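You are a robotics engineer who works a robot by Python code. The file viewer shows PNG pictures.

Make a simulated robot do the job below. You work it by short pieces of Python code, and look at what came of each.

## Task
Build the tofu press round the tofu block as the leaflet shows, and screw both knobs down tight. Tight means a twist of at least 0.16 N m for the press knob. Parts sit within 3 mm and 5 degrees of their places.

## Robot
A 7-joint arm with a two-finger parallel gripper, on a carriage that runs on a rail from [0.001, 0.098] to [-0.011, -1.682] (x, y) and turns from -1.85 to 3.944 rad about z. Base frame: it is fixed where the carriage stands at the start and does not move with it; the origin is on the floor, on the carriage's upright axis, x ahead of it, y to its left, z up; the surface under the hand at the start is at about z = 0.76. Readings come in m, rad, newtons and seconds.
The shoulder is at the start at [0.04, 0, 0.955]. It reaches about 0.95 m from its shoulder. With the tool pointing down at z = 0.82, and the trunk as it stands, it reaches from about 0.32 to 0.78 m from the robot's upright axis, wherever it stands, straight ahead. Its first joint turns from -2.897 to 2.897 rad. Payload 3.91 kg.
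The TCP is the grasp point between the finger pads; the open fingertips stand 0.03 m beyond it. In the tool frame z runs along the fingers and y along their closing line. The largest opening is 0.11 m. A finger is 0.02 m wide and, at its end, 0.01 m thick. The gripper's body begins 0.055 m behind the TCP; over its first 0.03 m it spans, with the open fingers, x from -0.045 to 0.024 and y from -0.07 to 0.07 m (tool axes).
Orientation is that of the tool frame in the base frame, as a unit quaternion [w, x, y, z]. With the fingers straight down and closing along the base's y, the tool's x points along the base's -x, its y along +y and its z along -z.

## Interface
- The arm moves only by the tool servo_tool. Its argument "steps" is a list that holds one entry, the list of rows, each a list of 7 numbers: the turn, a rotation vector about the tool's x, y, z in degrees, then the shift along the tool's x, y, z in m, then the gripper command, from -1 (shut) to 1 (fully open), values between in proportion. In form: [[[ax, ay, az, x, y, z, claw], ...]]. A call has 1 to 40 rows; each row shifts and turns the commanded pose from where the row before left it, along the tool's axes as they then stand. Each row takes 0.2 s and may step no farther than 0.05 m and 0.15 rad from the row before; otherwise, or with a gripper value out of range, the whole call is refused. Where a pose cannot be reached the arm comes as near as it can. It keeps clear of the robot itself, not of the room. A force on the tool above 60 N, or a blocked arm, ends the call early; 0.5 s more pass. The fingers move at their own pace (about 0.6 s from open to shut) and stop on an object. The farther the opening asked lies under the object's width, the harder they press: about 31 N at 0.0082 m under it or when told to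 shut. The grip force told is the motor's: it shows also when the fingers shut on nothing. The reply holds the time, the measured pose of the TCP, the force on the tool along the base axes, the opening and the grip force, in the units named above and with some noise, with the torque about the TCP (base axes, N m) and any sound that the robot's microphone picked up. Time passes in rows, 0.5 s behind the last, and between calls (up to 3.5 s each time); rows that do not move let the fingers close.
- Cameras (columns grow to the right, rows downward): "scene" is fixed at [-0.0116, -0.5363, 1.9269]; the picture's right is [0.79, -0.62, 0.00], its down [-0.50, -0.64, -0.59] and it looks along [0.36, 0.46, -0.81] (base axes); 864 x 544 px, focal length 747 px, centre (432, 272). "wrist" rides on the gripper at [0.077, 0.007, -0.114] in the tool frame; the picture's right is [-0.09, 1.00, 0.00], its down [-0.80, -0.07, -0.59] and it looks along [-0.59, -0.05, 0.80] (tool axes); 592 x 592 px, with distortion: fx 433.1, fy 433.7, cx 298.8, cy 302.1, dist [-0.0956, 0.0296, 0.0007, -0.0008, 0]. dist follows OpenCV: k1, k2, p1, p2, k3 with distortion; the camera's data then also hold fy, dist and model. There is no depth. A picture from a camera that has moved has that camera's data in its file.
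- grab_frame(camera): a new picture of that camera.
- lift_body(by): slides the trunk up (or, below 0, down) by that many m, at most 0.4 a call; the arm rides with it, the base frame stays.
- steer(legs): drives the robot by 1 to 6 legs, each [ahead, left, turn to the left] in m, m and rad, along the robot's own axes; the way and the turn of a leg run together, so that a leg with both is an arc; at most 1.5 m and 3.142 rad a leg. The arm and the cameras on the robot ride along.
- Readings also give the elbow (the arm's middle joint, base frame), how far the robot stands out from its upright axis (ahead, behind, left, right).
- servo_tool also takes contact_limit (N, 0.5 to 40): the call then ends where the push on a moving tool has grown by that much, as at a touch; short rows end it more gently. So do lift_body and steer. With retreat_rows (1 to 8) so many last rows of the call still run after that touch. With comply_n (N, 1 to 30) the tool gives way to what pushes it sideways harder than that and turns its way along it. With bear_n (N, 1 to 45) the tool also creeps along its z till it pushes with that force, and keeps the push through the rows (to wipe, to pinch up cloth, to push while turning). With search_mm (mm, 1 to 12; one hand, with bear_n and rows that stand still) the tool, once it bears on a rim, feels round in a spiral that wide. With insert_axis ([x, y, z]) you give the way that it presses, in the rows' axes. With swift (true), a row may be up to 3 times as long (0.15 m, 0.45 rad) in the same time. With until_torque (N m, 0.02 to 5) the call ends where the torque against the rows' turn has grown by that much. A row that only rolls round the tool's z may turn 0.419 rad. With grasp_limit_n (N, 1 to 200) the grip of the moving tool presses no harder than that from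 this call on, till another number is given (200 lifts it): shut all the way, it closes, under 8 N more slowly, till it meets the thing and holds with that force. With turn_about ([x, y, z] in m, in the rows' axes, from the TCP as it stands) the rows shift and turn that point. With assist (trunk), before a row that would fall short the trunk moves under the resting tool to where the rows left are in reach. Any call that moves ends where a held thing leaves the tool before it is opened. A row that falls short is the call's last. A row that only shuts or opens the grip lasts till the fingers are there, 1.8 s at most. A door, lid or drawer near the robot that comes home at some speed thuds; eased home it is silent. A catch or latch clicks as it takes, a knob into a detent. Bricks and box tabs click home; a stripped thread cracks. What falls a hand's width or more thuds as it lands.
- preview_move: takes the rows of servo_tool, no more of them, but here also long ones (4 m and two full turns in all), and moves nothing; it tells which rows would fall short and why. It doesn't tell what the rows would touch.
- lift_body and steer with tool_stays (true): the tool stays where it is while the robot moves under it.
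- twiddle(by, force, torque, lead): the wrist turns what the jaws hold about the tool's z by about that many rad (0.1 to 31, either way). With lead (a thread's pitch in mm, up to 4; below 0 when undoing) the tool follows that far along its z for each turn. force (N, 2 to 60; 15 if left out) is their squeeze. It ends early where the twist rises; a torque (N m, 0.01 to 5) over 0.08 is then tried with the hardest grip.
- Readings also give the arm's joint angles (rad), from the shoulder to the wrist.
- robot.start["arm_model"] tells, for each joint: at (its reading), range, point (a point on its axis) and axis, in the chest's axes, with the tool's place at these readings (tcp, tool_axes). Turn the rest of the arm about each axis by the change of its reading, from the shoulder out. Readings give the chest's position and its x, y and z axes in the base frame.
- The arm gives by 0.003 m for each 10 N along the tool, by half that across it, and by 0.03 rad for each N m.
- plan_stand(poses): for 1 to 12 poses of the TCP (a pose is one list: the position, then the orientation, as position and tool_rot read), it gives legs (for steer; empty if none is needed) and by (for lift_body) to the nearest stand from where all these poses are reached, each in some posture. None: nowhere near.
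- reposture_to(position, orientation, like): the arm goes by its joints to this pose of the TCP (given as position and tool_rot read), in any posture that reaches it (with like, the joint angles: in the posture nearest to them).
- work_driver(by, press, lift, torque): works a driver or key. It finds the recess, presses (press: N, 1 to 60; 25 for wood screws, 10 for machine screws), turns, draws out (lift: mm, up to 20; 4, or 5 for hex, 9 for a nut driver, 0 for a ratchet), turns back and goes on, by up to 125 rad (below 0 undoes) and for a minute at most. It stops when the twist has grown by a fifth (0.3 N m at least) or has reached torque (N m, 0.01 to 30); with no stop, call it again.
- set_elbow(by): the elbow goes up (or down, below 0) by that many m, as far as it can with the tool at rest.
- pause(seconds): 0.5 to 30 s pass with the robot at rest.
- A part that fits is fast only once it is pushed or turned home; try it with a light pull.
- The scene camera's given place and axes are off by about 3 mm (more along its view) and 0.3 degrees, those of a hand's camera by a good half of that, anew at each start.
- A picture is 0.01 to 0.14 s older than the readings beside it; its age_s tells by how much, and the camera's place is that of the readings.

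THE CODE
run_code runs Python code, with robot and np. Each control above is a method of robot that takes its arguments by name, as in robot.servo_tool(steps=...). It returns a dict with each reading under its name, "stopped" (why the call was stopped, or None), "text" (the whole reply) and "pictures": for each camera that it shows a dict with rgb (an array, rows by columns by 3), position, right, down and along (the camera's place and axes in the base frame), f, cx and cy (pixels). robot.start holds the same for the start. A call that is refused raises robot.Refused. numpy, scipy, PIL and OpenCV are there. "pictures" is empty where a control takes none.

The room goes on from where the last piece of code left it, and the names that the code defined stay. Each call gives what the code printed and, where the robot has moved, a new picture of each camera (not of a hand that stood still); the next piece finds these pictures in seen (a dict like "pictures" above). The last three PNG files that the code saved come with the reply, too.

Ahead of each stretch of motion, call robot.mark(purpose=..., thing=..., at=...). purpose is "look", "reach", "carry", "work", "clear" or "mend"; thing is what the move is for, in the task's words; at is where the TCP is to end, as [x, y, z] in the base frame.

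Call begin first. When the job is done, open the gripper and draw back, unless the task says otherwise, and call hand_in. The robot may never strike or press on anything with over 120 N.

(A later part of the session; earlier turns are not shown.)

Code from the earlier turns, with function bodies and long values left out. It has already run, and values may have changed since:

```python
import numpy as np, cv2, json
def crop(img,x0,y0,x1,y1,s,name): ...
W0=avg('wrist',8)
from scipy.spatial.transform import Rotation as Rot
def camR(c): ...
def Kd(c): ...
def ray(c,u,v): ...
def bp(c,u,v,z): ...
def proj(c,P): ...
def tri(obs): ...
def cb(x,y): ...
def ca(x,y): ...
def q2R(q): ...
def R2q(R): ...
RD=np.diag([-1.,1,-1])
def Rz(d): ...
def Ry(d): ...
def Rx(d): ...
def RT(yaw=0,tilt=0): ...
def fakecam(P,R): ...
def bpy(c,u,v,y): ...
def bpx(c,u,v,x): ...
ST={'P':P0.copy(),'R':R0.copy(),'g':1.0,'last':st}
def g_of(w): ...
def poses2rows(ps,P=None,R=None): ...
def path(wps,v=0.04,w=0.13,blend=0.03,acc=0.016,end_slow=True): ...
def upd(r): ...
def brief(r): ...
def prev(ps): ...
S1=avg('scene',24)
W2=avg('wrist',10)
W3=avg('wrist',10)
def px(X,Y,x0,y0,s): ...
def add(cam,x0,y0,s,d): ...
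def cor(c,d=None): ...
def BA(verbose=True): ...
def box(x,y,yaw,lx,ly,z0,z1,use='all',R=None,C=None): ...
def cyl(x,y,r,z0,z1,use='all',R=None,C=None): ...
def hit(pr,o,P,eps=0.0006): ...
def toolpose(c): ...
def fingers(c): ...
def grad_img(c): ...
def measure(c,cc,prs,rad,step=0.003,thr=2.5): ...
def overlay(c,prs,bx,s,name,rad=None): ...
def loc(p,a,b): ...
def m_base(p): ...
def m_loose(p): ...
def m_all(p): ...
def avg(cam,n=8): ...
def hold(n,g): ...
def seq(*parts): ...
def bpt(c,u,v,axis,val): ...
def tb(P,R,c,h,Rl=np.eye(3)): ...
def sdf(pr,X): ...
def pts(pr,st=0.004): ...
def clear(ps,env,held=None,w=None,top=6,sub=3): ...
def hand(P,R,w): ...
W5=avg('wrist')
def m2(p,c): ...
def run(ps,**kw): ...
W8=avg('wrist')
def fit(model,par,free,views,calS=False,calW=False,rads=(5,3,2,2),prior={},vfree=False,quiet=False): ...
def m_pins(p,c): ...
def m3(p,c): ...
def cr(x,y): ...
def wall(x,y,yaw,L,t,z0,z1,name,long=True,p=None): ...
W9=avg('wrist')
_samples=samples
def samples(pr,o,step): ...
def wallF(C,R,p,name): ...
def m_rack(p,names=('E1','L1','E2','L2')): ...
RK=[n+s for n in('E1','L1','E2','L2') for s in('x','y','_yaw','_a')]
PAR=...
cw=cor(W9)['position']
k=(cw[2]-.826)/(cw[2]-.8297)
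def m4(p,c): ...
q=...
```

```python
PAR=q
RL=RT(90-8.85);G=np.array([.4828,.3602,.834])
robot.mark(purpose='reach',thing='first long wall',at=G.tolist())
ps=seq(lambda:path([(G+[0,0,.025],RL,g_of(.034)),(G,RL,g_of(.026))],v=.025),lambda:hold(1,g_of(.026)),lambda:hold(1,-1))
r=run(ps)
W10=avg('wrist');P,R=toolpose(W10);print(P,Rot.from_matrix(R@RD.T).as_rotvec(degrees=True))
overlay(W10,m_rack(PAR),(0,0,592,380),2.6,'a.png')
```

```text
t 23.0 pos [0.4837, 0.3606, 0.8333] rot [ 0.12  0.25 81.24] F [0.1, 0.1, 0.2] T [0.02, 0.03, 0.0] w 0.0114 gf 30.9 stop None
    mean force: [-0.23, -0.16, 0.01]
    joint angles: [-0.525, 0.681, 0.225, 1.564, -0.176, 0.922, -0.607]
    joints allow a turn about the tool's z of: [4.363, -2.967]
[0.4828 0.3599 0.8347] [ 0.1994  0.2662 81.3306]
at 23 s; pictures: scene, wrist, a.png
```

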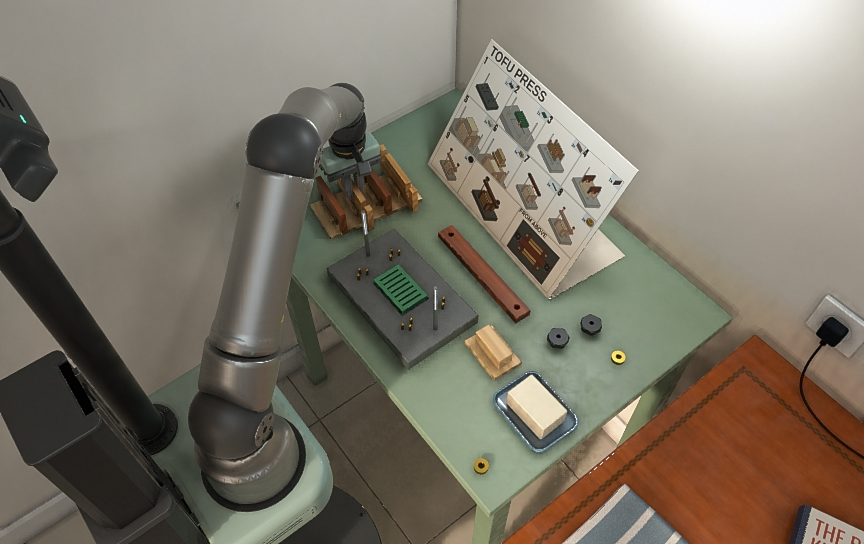

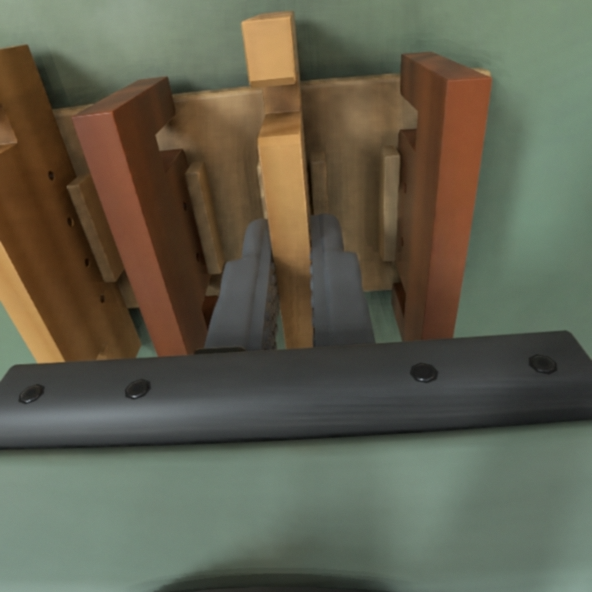

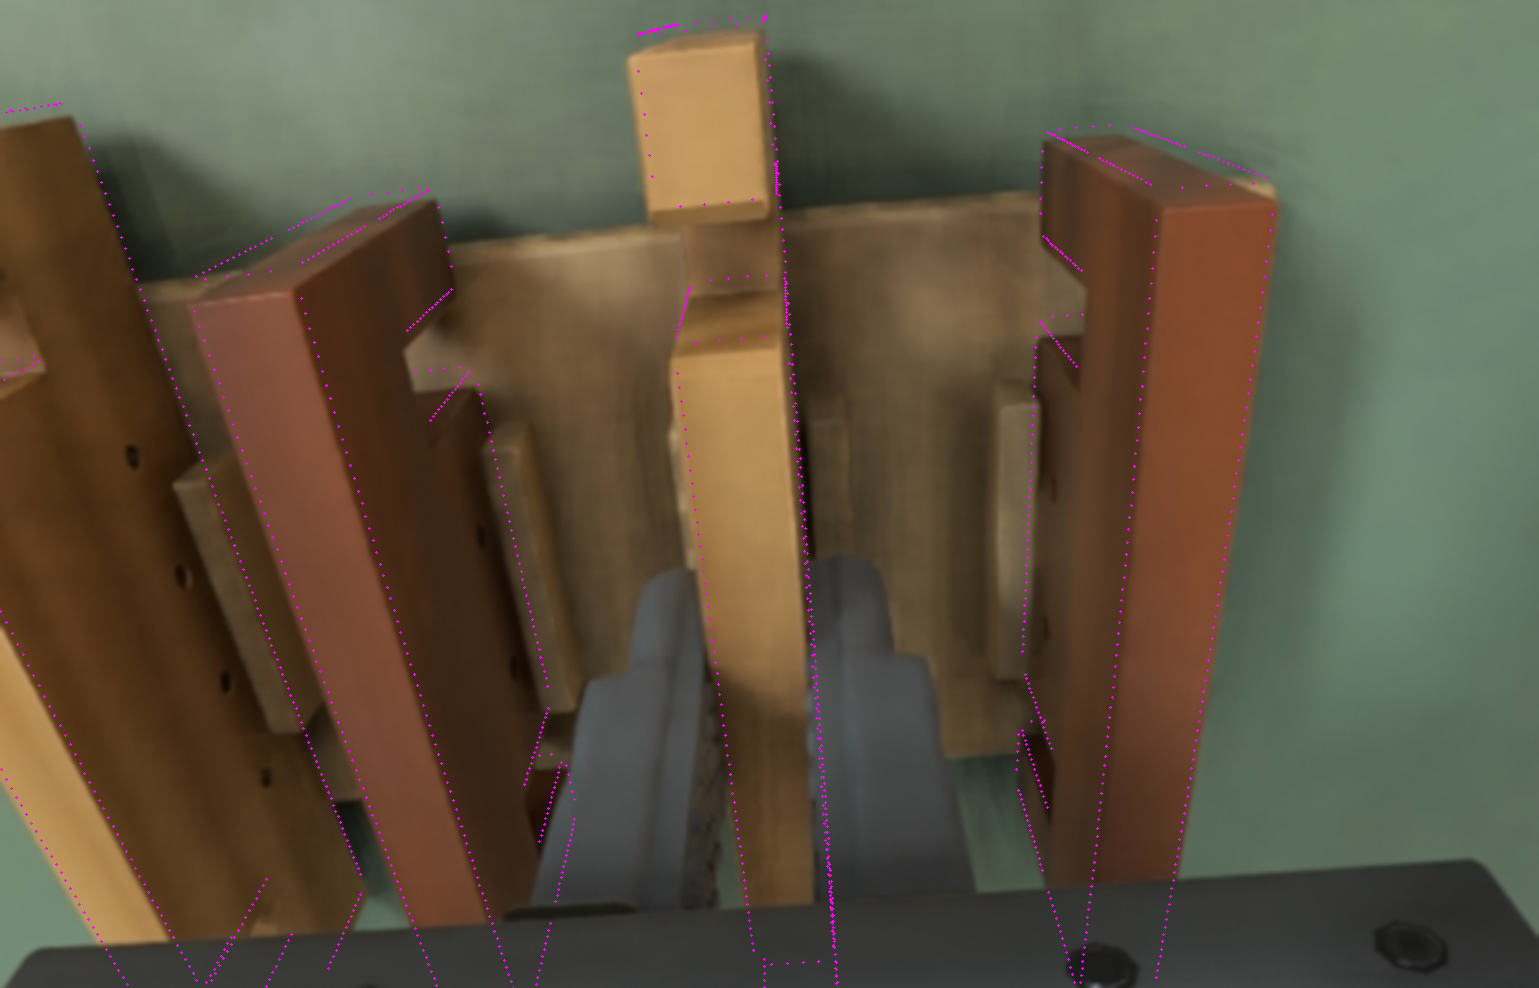

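```python
def inhand(c,p,name):
    P,R=toolpose(c)
    # wall axes: x thickness (tool y), y length (-tool x), z up (-tool z)
    Rw=R@np.array([[0,-1,0],[-1,0,0],[0,0,-1.]]).T@Rz(p['h_yaw'])@Ry(p['hr_a'])@Rx(p['hp_a'])
    return wallF(P+R@np.array([p['hx'],p['hy'],p['hz']]),Rw,p,name)
def m5(p,c):
    if c.get('w',1)<.02:
        d=m_rack(p,('E1','E2','L2'));d.update(inhand(c,p,'L1'));return d
    return m_rack(p)
q=dict(PAR);q.update(hx=0,hy=0,hz=.006,h_yaw=0,hr_a=0,hp_a=0)
for n in('E1','L1','E2','L2'): q[n+'y']+=.0017;q[n+'x']+=.0005
q['zr0']+=.001
q=fit(m5,q,RK+['LH','EH','ein','eout','ed','nd','wt','LL','EL','nin','nout','zr0','hx','hy','hz','h_yaw','hr_a','hp_a'],[W9,W10],rads=(6,4,3,2,2),prior={**{n+'_a':(0,.3) for n in('E1','L1','E2','L2')},'hr_a':(0,.3),'hp_a':(0,.3)},vfree=True)
overlay(fit.views[1],m5(q,fit.views[1]),(0,0,592,380),2.6,'a.png');overlay(fit.views[0],m5(q,fit.views[0]),(0,0,592,380),2.6,'b.png')
```

```text
fit {0: (550, 0.26), 1: (406, 0.24)}
E1x=0.4329(0.0007), E1y=0.3692(0.0016), E1_yaw=-8.9834(0.0939), E1_a=0.1179(0.1368), L1x=0.4824(0.0005), L1y=0.3596(0.0014), L1_yaw=-8.9078(0.0604), L1_a=-0.1145(0.0928), E2x=0.5330(0.0013), E2y=0.3536(0.0013), E2_yaw=-8.9799(0.1071), E2_a=-0.4264(0.1648), L2x=0.5812(0.0021), L2y=0.3443(0.0012), L2_yaw=-8.7747(0.0811), L2_a=0.0168(0.2283), LH=0.0593(0.0011), EH=0.0574(0.0011), ein=0.0312(0.0006), eout=0.0443(0.0008), ed=0.0303(0.0300), nd=0.0310(0.0011), wt=0.0119(0.0002), LL=0.1483(0.0026), EL=0.1172(0.0021), nin=0.0456(0.0008), nout=0.0590(0.0010), zr0=0.7691(0.0036), hx=0.0003(0.0014), hy=0.0000(0.0002), hz=0.0064(0.0023), h_yaw=-0.0368(0.1030), hr_a=0.0307(0.0941), hp_a=-0.1396(0.1444)
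[[-0.3 -0.1 -0.   0.   0.8  0.7]
 [ 0.3  0.1  0.   0.4 -0.6 -0.7]]
at 23 s; pictures: a.png, b.png
```

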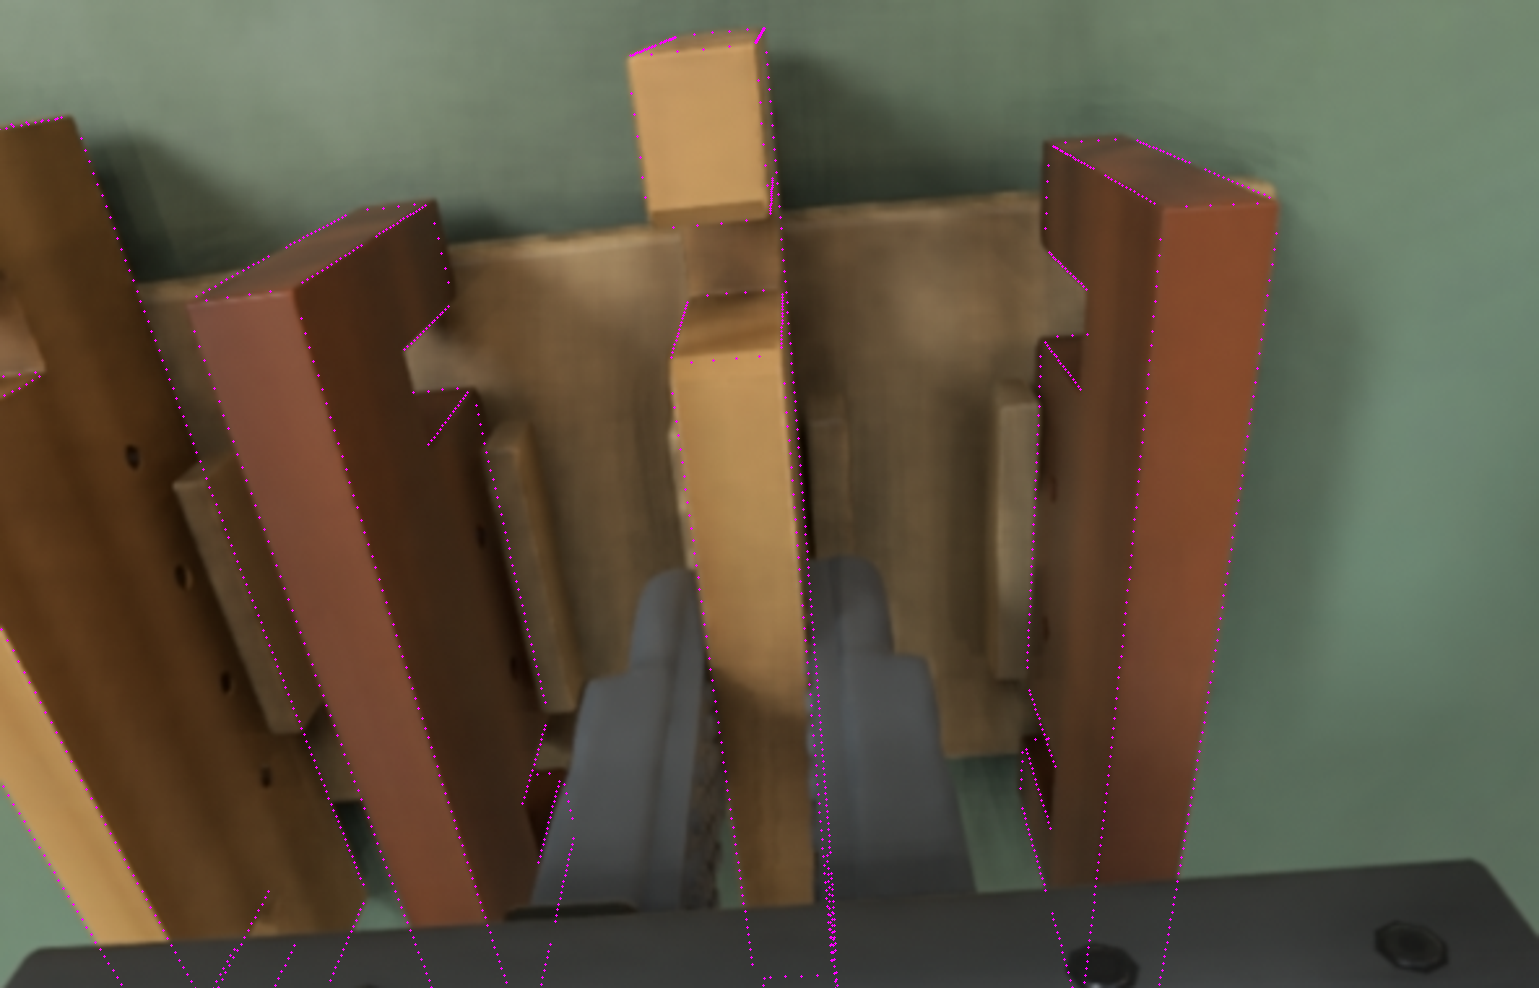

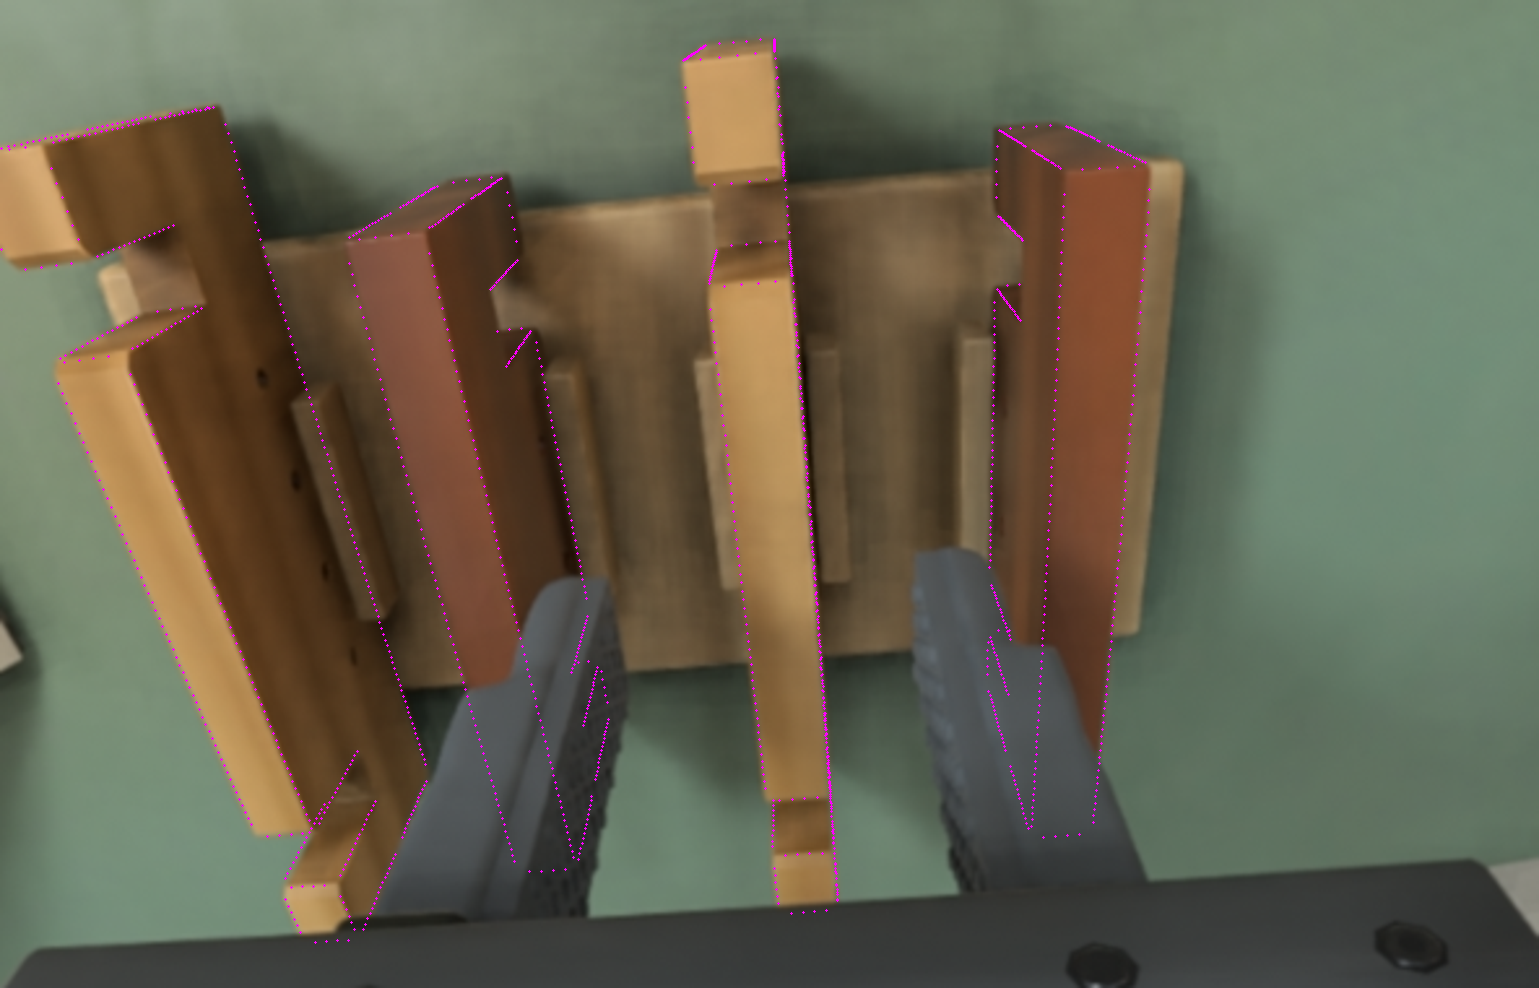

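```python
for k in RK+['LH','EH','ein','eout','ed','nd','wt','LL','EL','nin','nout','zr0','hx','hy','hz','h_yaw','hr_a','hp_a']: PAR[k]=q[k]
PAR.update(bx=.4198,by=.1187,b_yaw=-.37,zb=.7895)
def L3(a,b,z): return np.array([*loc(PAR,a,b),z])
RB=RT(90+PAR['b_yaw'])
ENV={k:v for k,v in m_all(PAR).items() if k not in('pocket','grid','hole1','hole-1')};ENV.update(m_rack(PAR,('E1','E2','L2')))
ENV['grid']=box(PAR['bx'],PAR['by'],PAR['b_yaw'],.057,.088,.787,.801)
T=L3(-PAR['wx'],0,0)
ps=path([(G+[0,0,.085],RL,-1,.03),((.478,.25,.93),RT(86),-1),((.465,.125,.915),RB,-1),(T+[.005,0,.90],RB,-1),(T+[0,0,.879],RB,-1,.015)],blend=.035)
clear(ps,ENV,held=((0,0,.036),(.075,.006,.03)),w=.012)
```

```text
n 14 clear: [(('held', 'pin1-10'), np.float64(10.5), 13), (('held', 'pin-1-10'), np.float64(10.5), 13), (('held', 'pin1-11'), np.float64(10.5), 13), (('held', 'pin-1-11'), np.float64(10.5), 13), (('held', 'pin1-12'), np.float64(10.5), 13), (('held', 'pin-1-12'), np.float64(10.5), 13)]
at 23 s; pictures: none, as the robot has not moved
```

```python
robot.mark(purpose='carry',thing='first long wall',at=(T+[0,0,.8557]).tolist())
r=run(ps)
W11=avg('wrist');S4=avg('scene',10)
def deg(R): return Rot.from_matrix(R@RD.T).as_rotvec(degrees=True).round(2)
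print(toolpose(W11)[0],deg(toolpose(W11)[1]))
def m_site(p):
    d=m_base(p);d['plate']=box(p['bx'],p['by'],p['b_yaw'],p['blx'],p['bly'],p['zb']-.027,p['zb']-.0012,'all');del d['pocket']
    for k in list(d):
        if k[:3]=='pin': e=dict(d[k]);e['use']='ends';e['ghost']=1;d['e'+k]=e
    d['grid']=box(p['bx']+p['gdx'],p['by']+p['gdy'],p['b_yaw'],.057,.0882,p['zb']-.002,p['zb']+p['gtop'],'none')
    return d
PAR.update(gdx=0,gdy=0,gtop=.0115)
def m6(p,c):
    d=m_site(p);d.update(inhand(c,p,'L1'));return d
def rel(p,c,name='L1'):
    d=inhand(c,p,name);b=d[name+('b' if name[0]=='L' else 'm')];C=b['C']-b['R'][:,2]*b['h'][2];Rb=Rz(p['b_yaw'])
    o=Rb.T@(C-[p['bx'],p['by'],p['zb']]);print('bottom middle rel. to base',o,'rot',Rot.from_matrix(Rb.T@b['R']).as_rotvec(degrees=True).round(2));return o
q=fit(m6,PAR,['bx','by','b_yaw','zb','hx','hy','h_yaw'],[W11],rads=(6,4,3,2));rel(q,W11)
overlay(W11,m6(q,W11),(0,0,592,380),2.6,'a.png')
```

```text
t 26.3 pos [0.383, 0.1181, 0.878] rot [ 0.13  0.25 89.43] F [-0.4, -0.2, -0.2] T [0.01, -0.02, 0.0] w 0.0114 gf 31.2 stop None
    joint angles: [-0.101, 0.155, 0.248, 2.257, -0.054, 0.738, -1.175]
    joints allow a turn about the tool's z of: [4.363, -1.92]
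[0.3822 0.1181 0.8781] [ 0.26  0.21 89.43]
fit {0: (231, 0.33)}
bx=0.4201(0.0001), by=0.1186(0.0001), b_yaw=-0.4949(0.0561), zb=0.7882(0.0003), hx=0.0003(0.0001), hy=-0.0000(0.0001), h_yaw=-0.1243(0.1327)
bottom middle rel. to base [-0.0383 -0.0013  0.0242] rot [-0.11  0.33 -0.19]
at 26 s; pictures: scene, wrist, a.png
```

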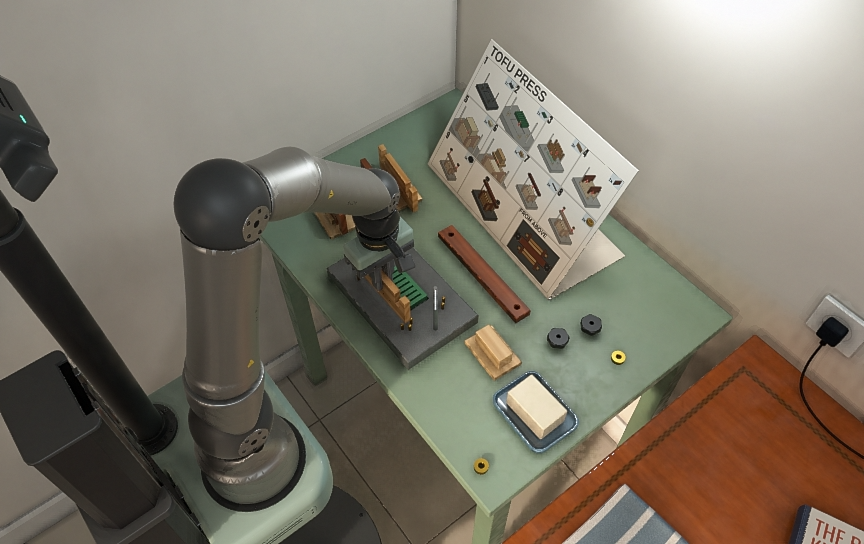

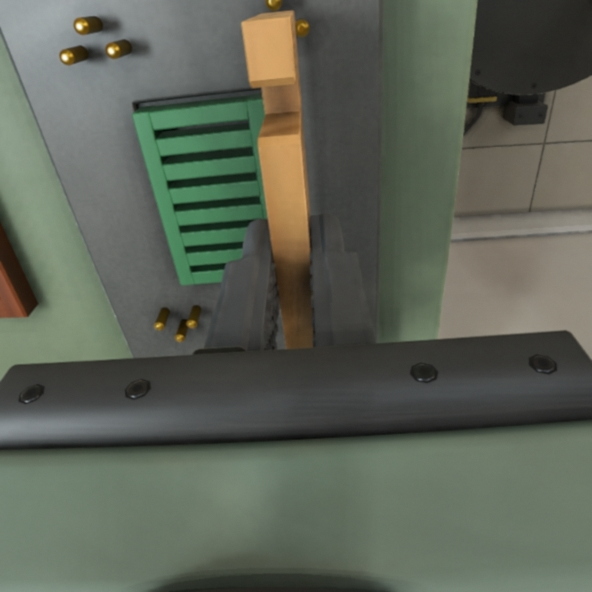

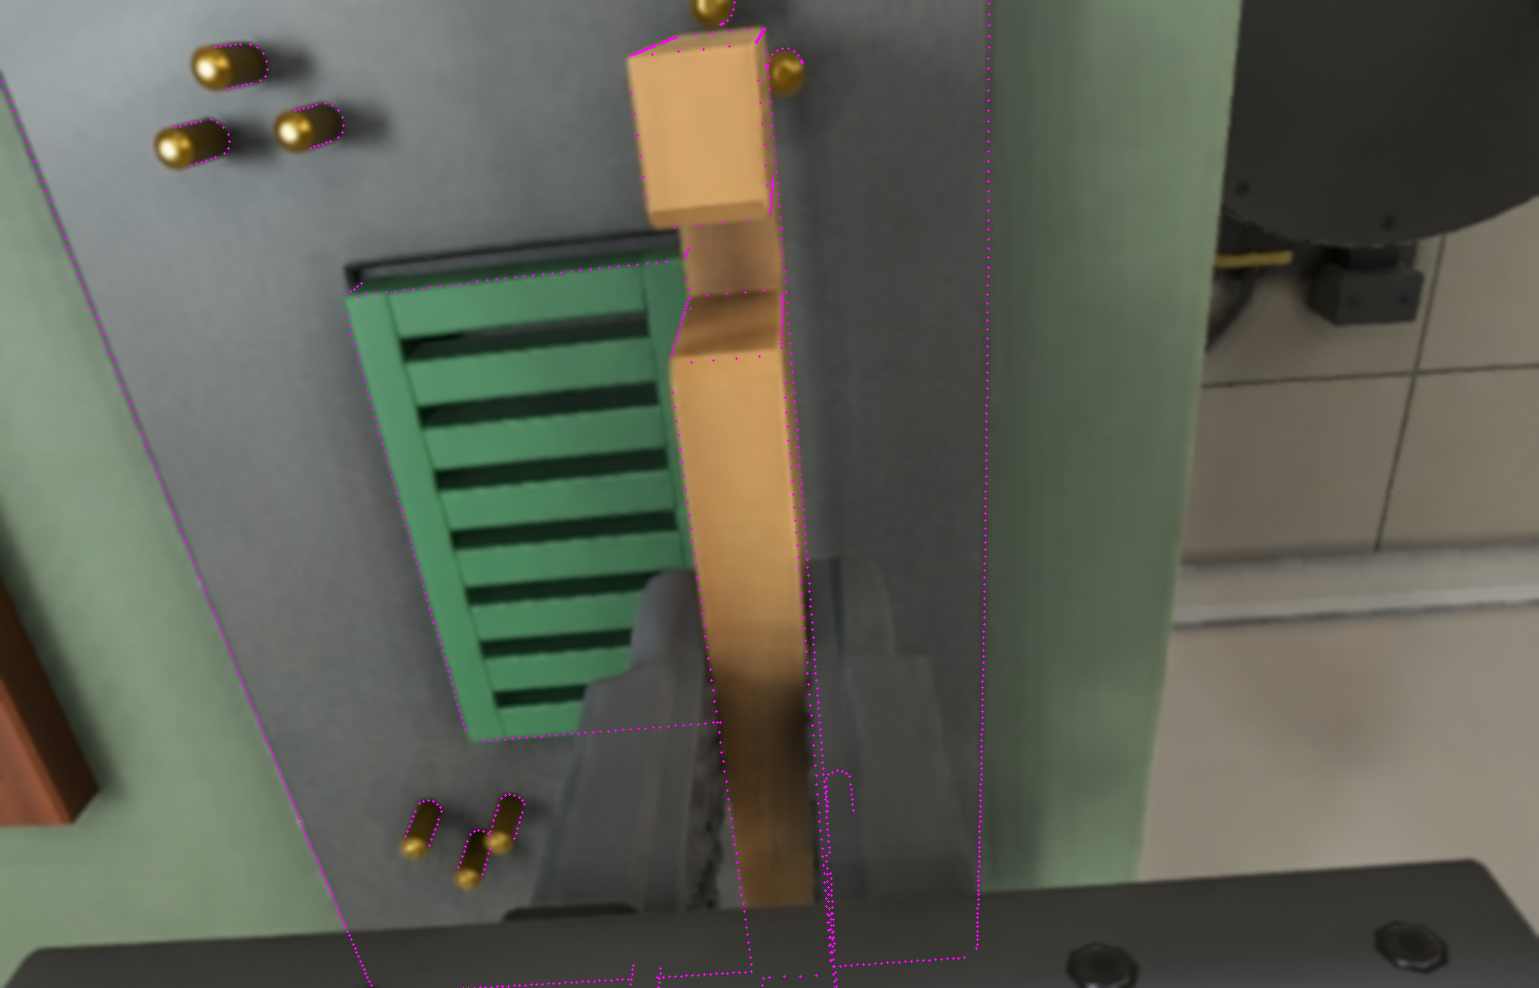

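```python
T=np.r_[ST['P'][:2]+[.0011,.0010],0];RB2=RT(90+PAR['b_yaw']+.1)
ps=path([(T+[0,0,.875],RB2,-1,.004),(T+[0,0,.850],RB2,-1,.004)],blend=.002,end_slow=False)
r=run(ps,contact_limit=7)
print(ST['P'])
W12=avg('wrist');q=fit(m6,q,['bx','by','b_yaw','zb','hx','hy','hz','h_yaw'],[W12],rads=(6,4,3,2));rel(q,W12)
crop(W12['rgb'],0,0,592,380,2.6,'a.png')
```

```text
t 28.5 pos [0.3847, 0.1187, 0.8563] rot [ 0.    0.25 89.43] F [0.0, 0.2, 0.7] T [-0.04, 0.0, -0.02] w 0.0114 gf 31.1 stop stopped in row 8: the force on the tool changed by as much as was asked; the commanded pose now lies on the row's line, as far along as the tool got
    joint angles: [-0.112, 0.206, 0.243, 2.274, -0.08, 0.672, -1.148]
    joints allow a turn about the tool's z of: [5.236, -2.793]
    stopped in row 8: the force on the tool changed by as much as was asked; the commanded pose now lies on the row's line, as far along as the tool got
[0.3838 0.1199 0.8563]
fit {0: (225, 0.36)}
bx=0.4213(0.0001), by=0.1187(0.0001), b_yaw=-0.4423(0.0619), zb=0.7882(0.0002), hx=0.0004(0.0001), hy=-0.0001(0.0001), hz=0.0057(0.0006), h_yaw=-0.2952(0.1345)
bottom middle rel. to base [-0.0373 -0.0004  0.0022] rot [-0.18  0.37 -0.44]
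at 28 s; pictures: scene, wrist, a.png
```

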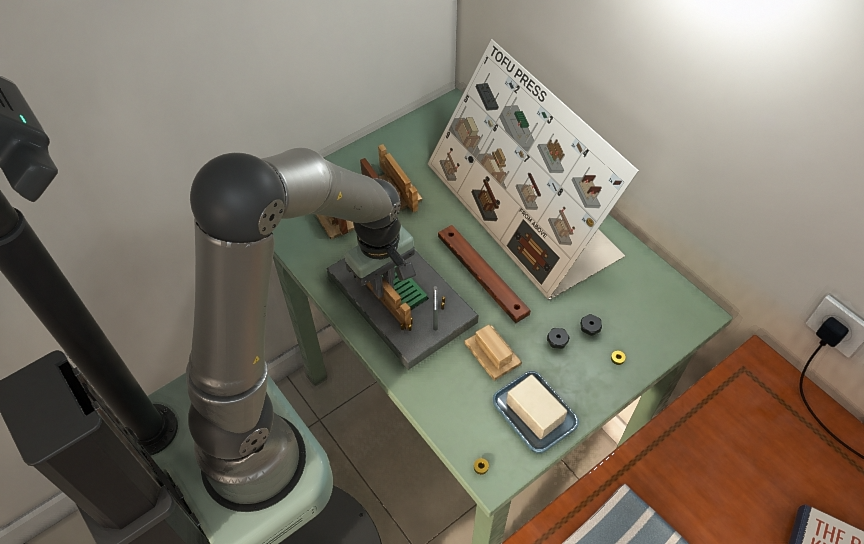

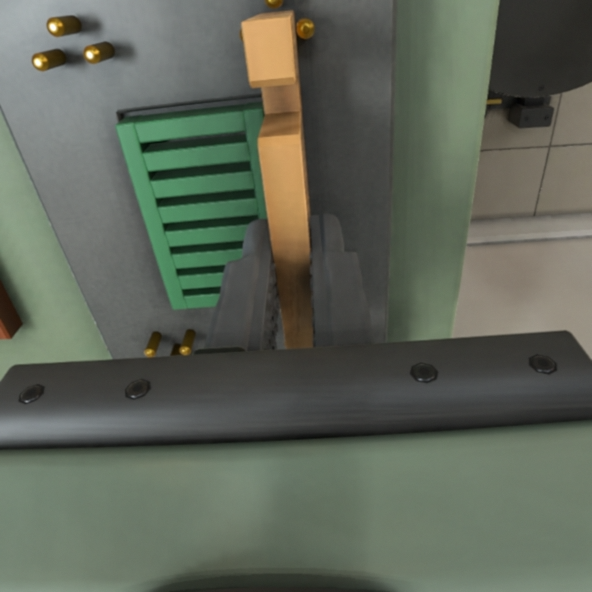

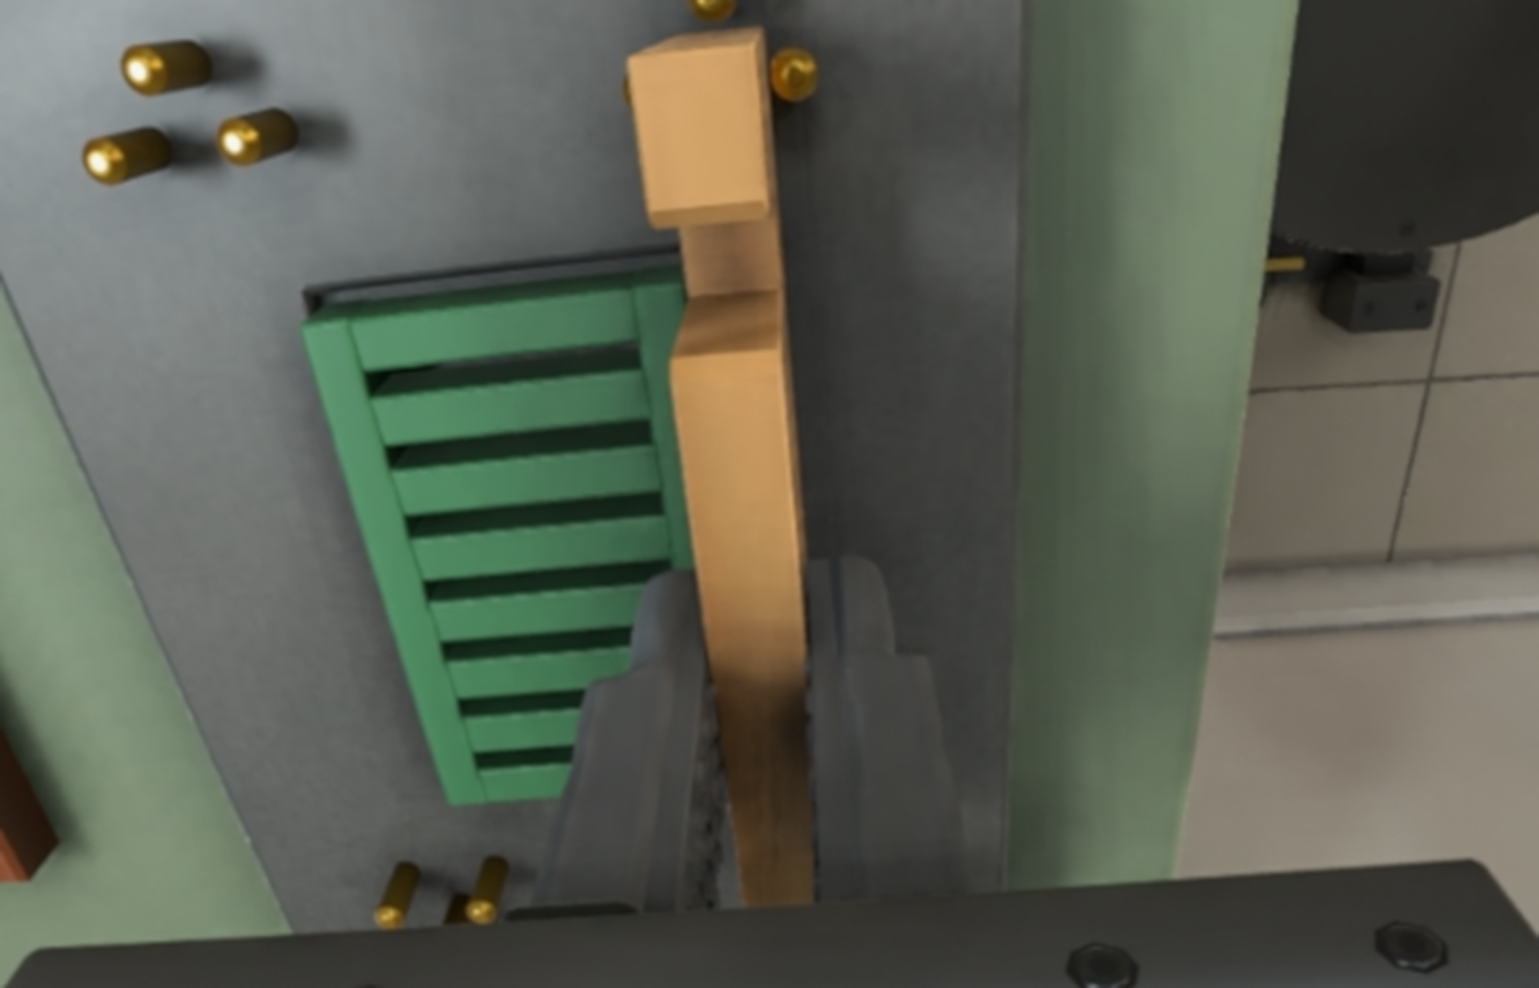

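```python
def placed(p,n):
    if n[0]=='L': 
        s=-1 if n=='L1' else 1; return wallF(np.array([*loc(p,s*p['wx']+p.get(n+'dx',0),p.get(n+'dy',0)),p['zb']+p['LH']+p.get('dzw',0)]),Rz(p['b_yaw']+p.get(n+'d_yaw',0)),p,n)
    s=p[n+'s']; return wallF(np.array([*loc(p,p.get(n+'dx',0),s*(p['nin']+p['nout'])/2+p.get(n+'dy',0)),p['zb']+p['LH']+p.get('dzw',0)+p.get(n+'dz',0)]),Rz(p['b_yaw']+90+p.get(n+'d_yaw',0)),p,n)
def env(rack,done,loose=('fplate','fblock','tofu','bar')):
    E={k:v for k,v in m_base(PAR).items() if k!='pocket'};E.update({k:v for k,v in m_loose(PAR).items() if k in loose});E.update(m_rack(PAR,rack))
    E['grid']=box(PAR['bx'],PAR['by'],PAR['b_yaw'],.057,.088,.787,.801)
    for n in done: E.update(placed(PAR,n))
    return E
P=ST['P'].copy();go=g_of(.026)
G=np.array([.5816,.3447,.834]);RL=RT(90-8.85)
psA=[(P,ST['R'],go)]
ps=seq(lambda:psA,lambda:path([(P+[0,0,.055],None,go,.03),((.47,.16,.925),RT(88),g_of(.034)),(G+[-.005,-.015,.075],RL,g_of(.036)),(G+[0,0,.035],RL,g_of(.034)),(G,RL,g_of(.028),.02)],blend=.03))
clear(ps,env(('E1','E2','L2'),['L1']),top=8);prev(ps)
```

```text
n 15 clear: [(('tip1', 'L1m'), np.float64(-2.7), 0), (('tip-1', 'L1m'), np.float64(-0.5), 0), (('fin-1', 'L1m'), np.float64(4.5), 0), (('fin1', 'L1m'), np.float64(4.5), 0), (('tip1', 'L2m'), np.float64(7.7), 14), (('fin1', 'L2m'), np.float64(8.2), 14), (('tip-1', 'L2m'), np.float64(8.3), 14), (('tip-1', 'L1b'), np.float64(8.5), 0)]
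15 every row is in reach
at 28 s; pictures: scene, wrist
```

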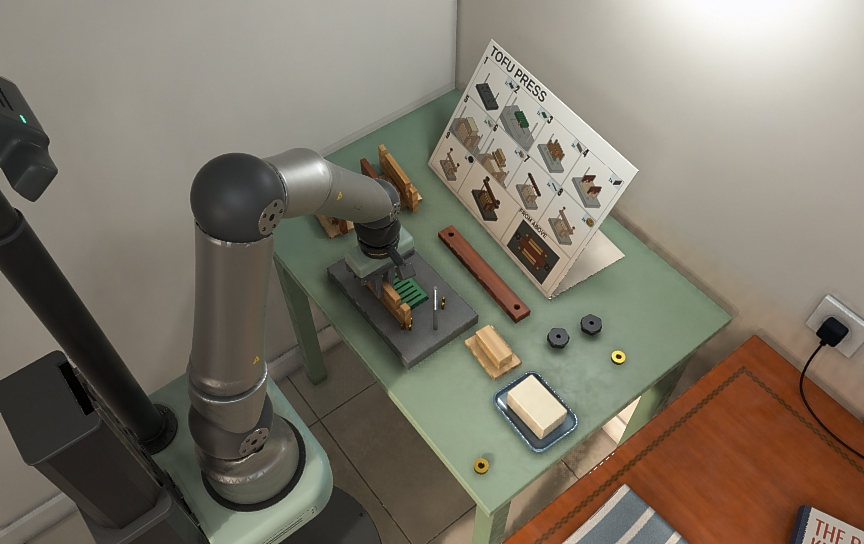

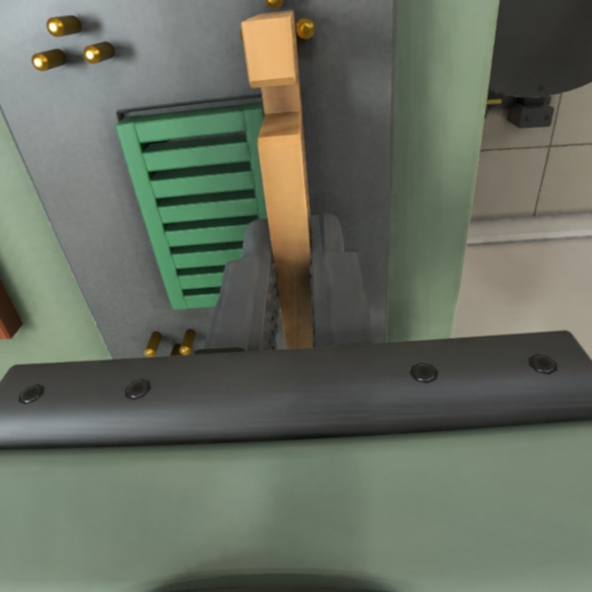

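```python
robot.mark(purpose='clear',thing='first long wall',at=P.tolist())
r=run(ps[:1])
robot.mark(purpose='reach',thing='second long wall',at=G.tolist())
r=run(ps[1:])
W13=avg('wrist');print(toolpose(W13)[0],deg(toolpose(W13)[1]))
def m7(p,c):
    d={k:dict(v,use='none') for k,v in m_rack(p,('E1','E2')).items()};d.update(inhand(c,p,'L2'));return d
q=dict(PAR);q=fit(m7,q,['hx','hy','hz','h_yaw','hr_a'],[W13],rads=(7,4,3,2),prior={'hr_a':(0,.3)})
overlay(W13,m7(q,W13),(0,0,592,380),2.6,'a.png')
```

```text
t 29.1 pos [0.3847, 0.1187, 0.8562] rot [ 0.    0.25 89.43] F [0.8, -0.1, 0.4] T [0.0, -0.01, 0.01] w 0.0263 gf 0.1 stop None
    mean force: [0.12, 0.0, -0.02]
    joint angles: [-0.112, 0.206, 0.243, 2.274, -0.08, 0.672, -1.148]
    joints allow a turn about the tool's z of: [5.236, -2.793]
t 32.2 pos [0.5822, 0.3459, 0.8322] rot [-0.12  0.37 81.08] F [-0.5, 0.1, 0.5] T [0.01, 0.02, -0.01] w 0.0286 gf 0.1 stop None
    joint angles: [-0.443, 0.857, 0.223, 1.23, -0.195, 1.079, -0.731]
    joints allow a turn about the tool's z of: [4.363, -2.618]
[0.5819 0.3449 0.8331] [-0.12  0.16 81.13]
fit {0: (134, 0.19)}
hx=0.0005(0.0001), hy=-0.0006(0.0001), hz=0.0054(0.0006), h_yaw=-0.0272(0.0556), hr_a=-0.2582(0.0831)
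at 32 s; pictures: scene, wrist, a.png
```

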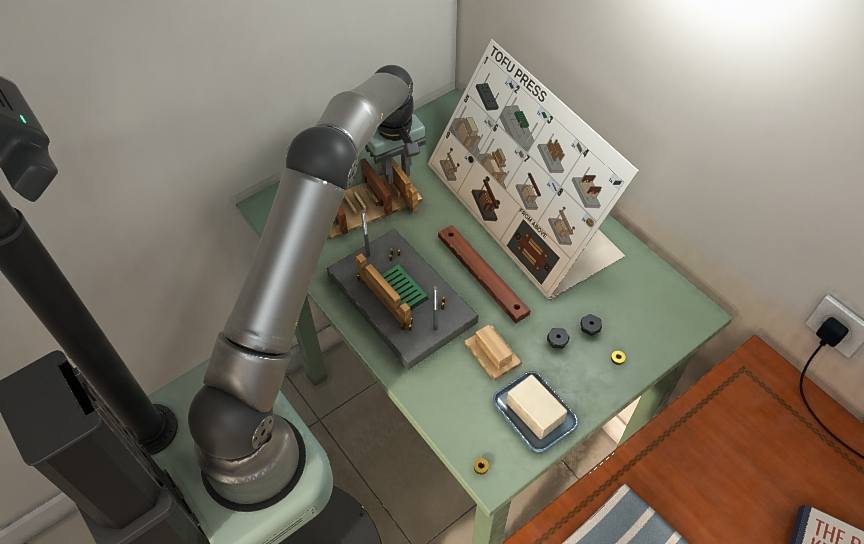

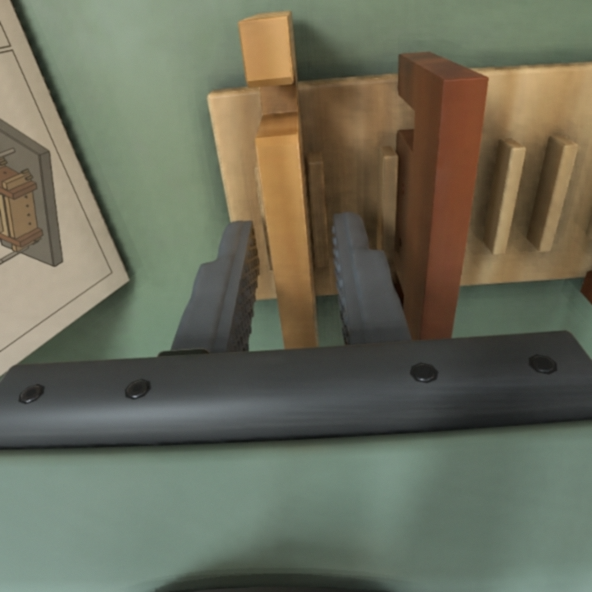

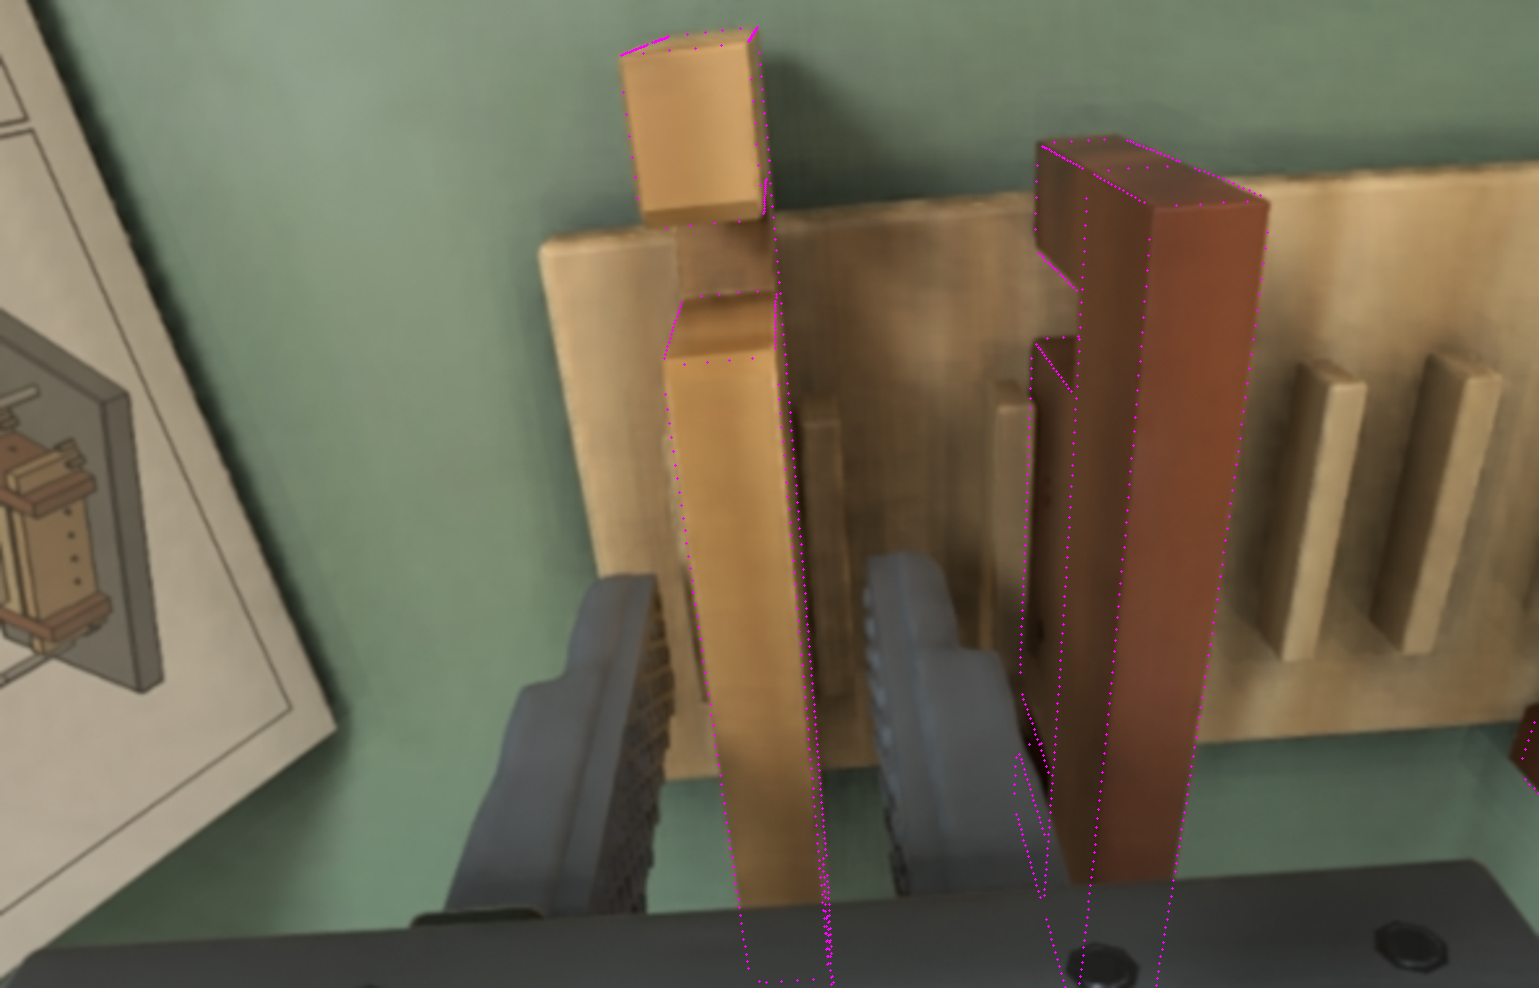

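```python
G=G+ST['R']@np.array([0,-.0005,0])
r=run([(G,RL,-1)]+[(G,RL,-1)]*1)
assert 0.009<r['gripper_width']<0.014
T=L3(PAR['wx'],0,0)+[.0006,.0008,0]
ps=path([(G+[0,0,.085],RL,-1,.03),((.53,.23,.925),RT(85),-1),(T+[.003,.003,.912],RB2,-1),(T+[0,0,.879],RB2,-1,.015)],blend=.035)
clear(ps,env(('E1','E2'),['L1']),held=((0,0,.036),(.075,.006,.03)),w=.012,top=10)
robot.mark(purpose='carry',thing='second long wall',at=(T+[0,0,.8557]).tolist())
r=run(ps)
W14=avg('wrist');print(toolpose(W14)[0],deg(toolpose(W14)[1]))
def m6(p,c):
    d=m_site(p);d.update({k:dict(v,use='none') for k,v in placed(p,'L1').items()});d.update(inhand(c,p,'L2'));return d
q.update(hy=0,hr_a=0)
q=fit(m6,q,['bx','by','b_yaw','zb','hx','hy','h_yaw'],[W14],rads=(6,4,3,2));rel(q,W14)
overlay(W14,m6(q,W14),(0,0,592,380),2.6,'a.png')
```

```text
t 33.0 pos [0.583, 0.3461, 0.8329] rot [ 0.    0.25 81.08] F [-0.2, 0.1, 0.5] T [-0.03, -0.01, 0.02] w 0.0113 gf 31.0 stop None
    joint angles: [-0.442, 0.86, 0.223, 1.223, -0.195, 1.082, -0.733]
    joints allow a turn about the tool's z of: [4.363, -2.618]
n 13 clear: [(('held', 'pin-111'), np.float64(10.4), 12), (('held', 'pin112'), np.float64(10.4), 12), (('held', 'pin111'), np.float64(10.4), 12), (('held', 'pin110'), np.float64(10.5), 12), (('held', 'pin-110'), np.float64(10.6), 12), (('held', 'pin-112'), np.float64(10.6), 12), (('held', 'grid'), np.float64(12.4), 12), (('held', 'plate'), np.float64(23.5), 12), (('fin1', 'E2t'), np.float64(24.4), 0), (('tip1', 'E2t'), np.float64(27.7), 0)]
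t 36.1 pos [0.4575, 0.1199, 0.8775] rot [ 0.    0.38 89.68] F [0.7, 0.3, -0.3] T [0.02, 0.02, 0.0] w 0.0113 gf 31.6 stop None
    joint angles: [-0.054, 0.314, 0.262, 2.033, -0.113, 0.81, -1.183]
    joints allow a turn about the tool's z of: [5.236, -2.618]
[0.457  0.1196 0.8784] [ 0.08  0.28 89.76]
fit {0: (221, 0.31)}
bx=0.4190(0.0001), by=0.1208(0.0001), b_yaw=-0.5130(0.0674), zb=0.7870(0.0002), hx=0.0011(0.0001), hy=0.0002(0.0001), h_yaw=0.1886(0.1113)
bottom middle rel. to base [ 0.0375 -0.0021  0.0267] rot [-0.26  0.23  0.47]
at 36 s; pictures: scene, wrist, a.png
```

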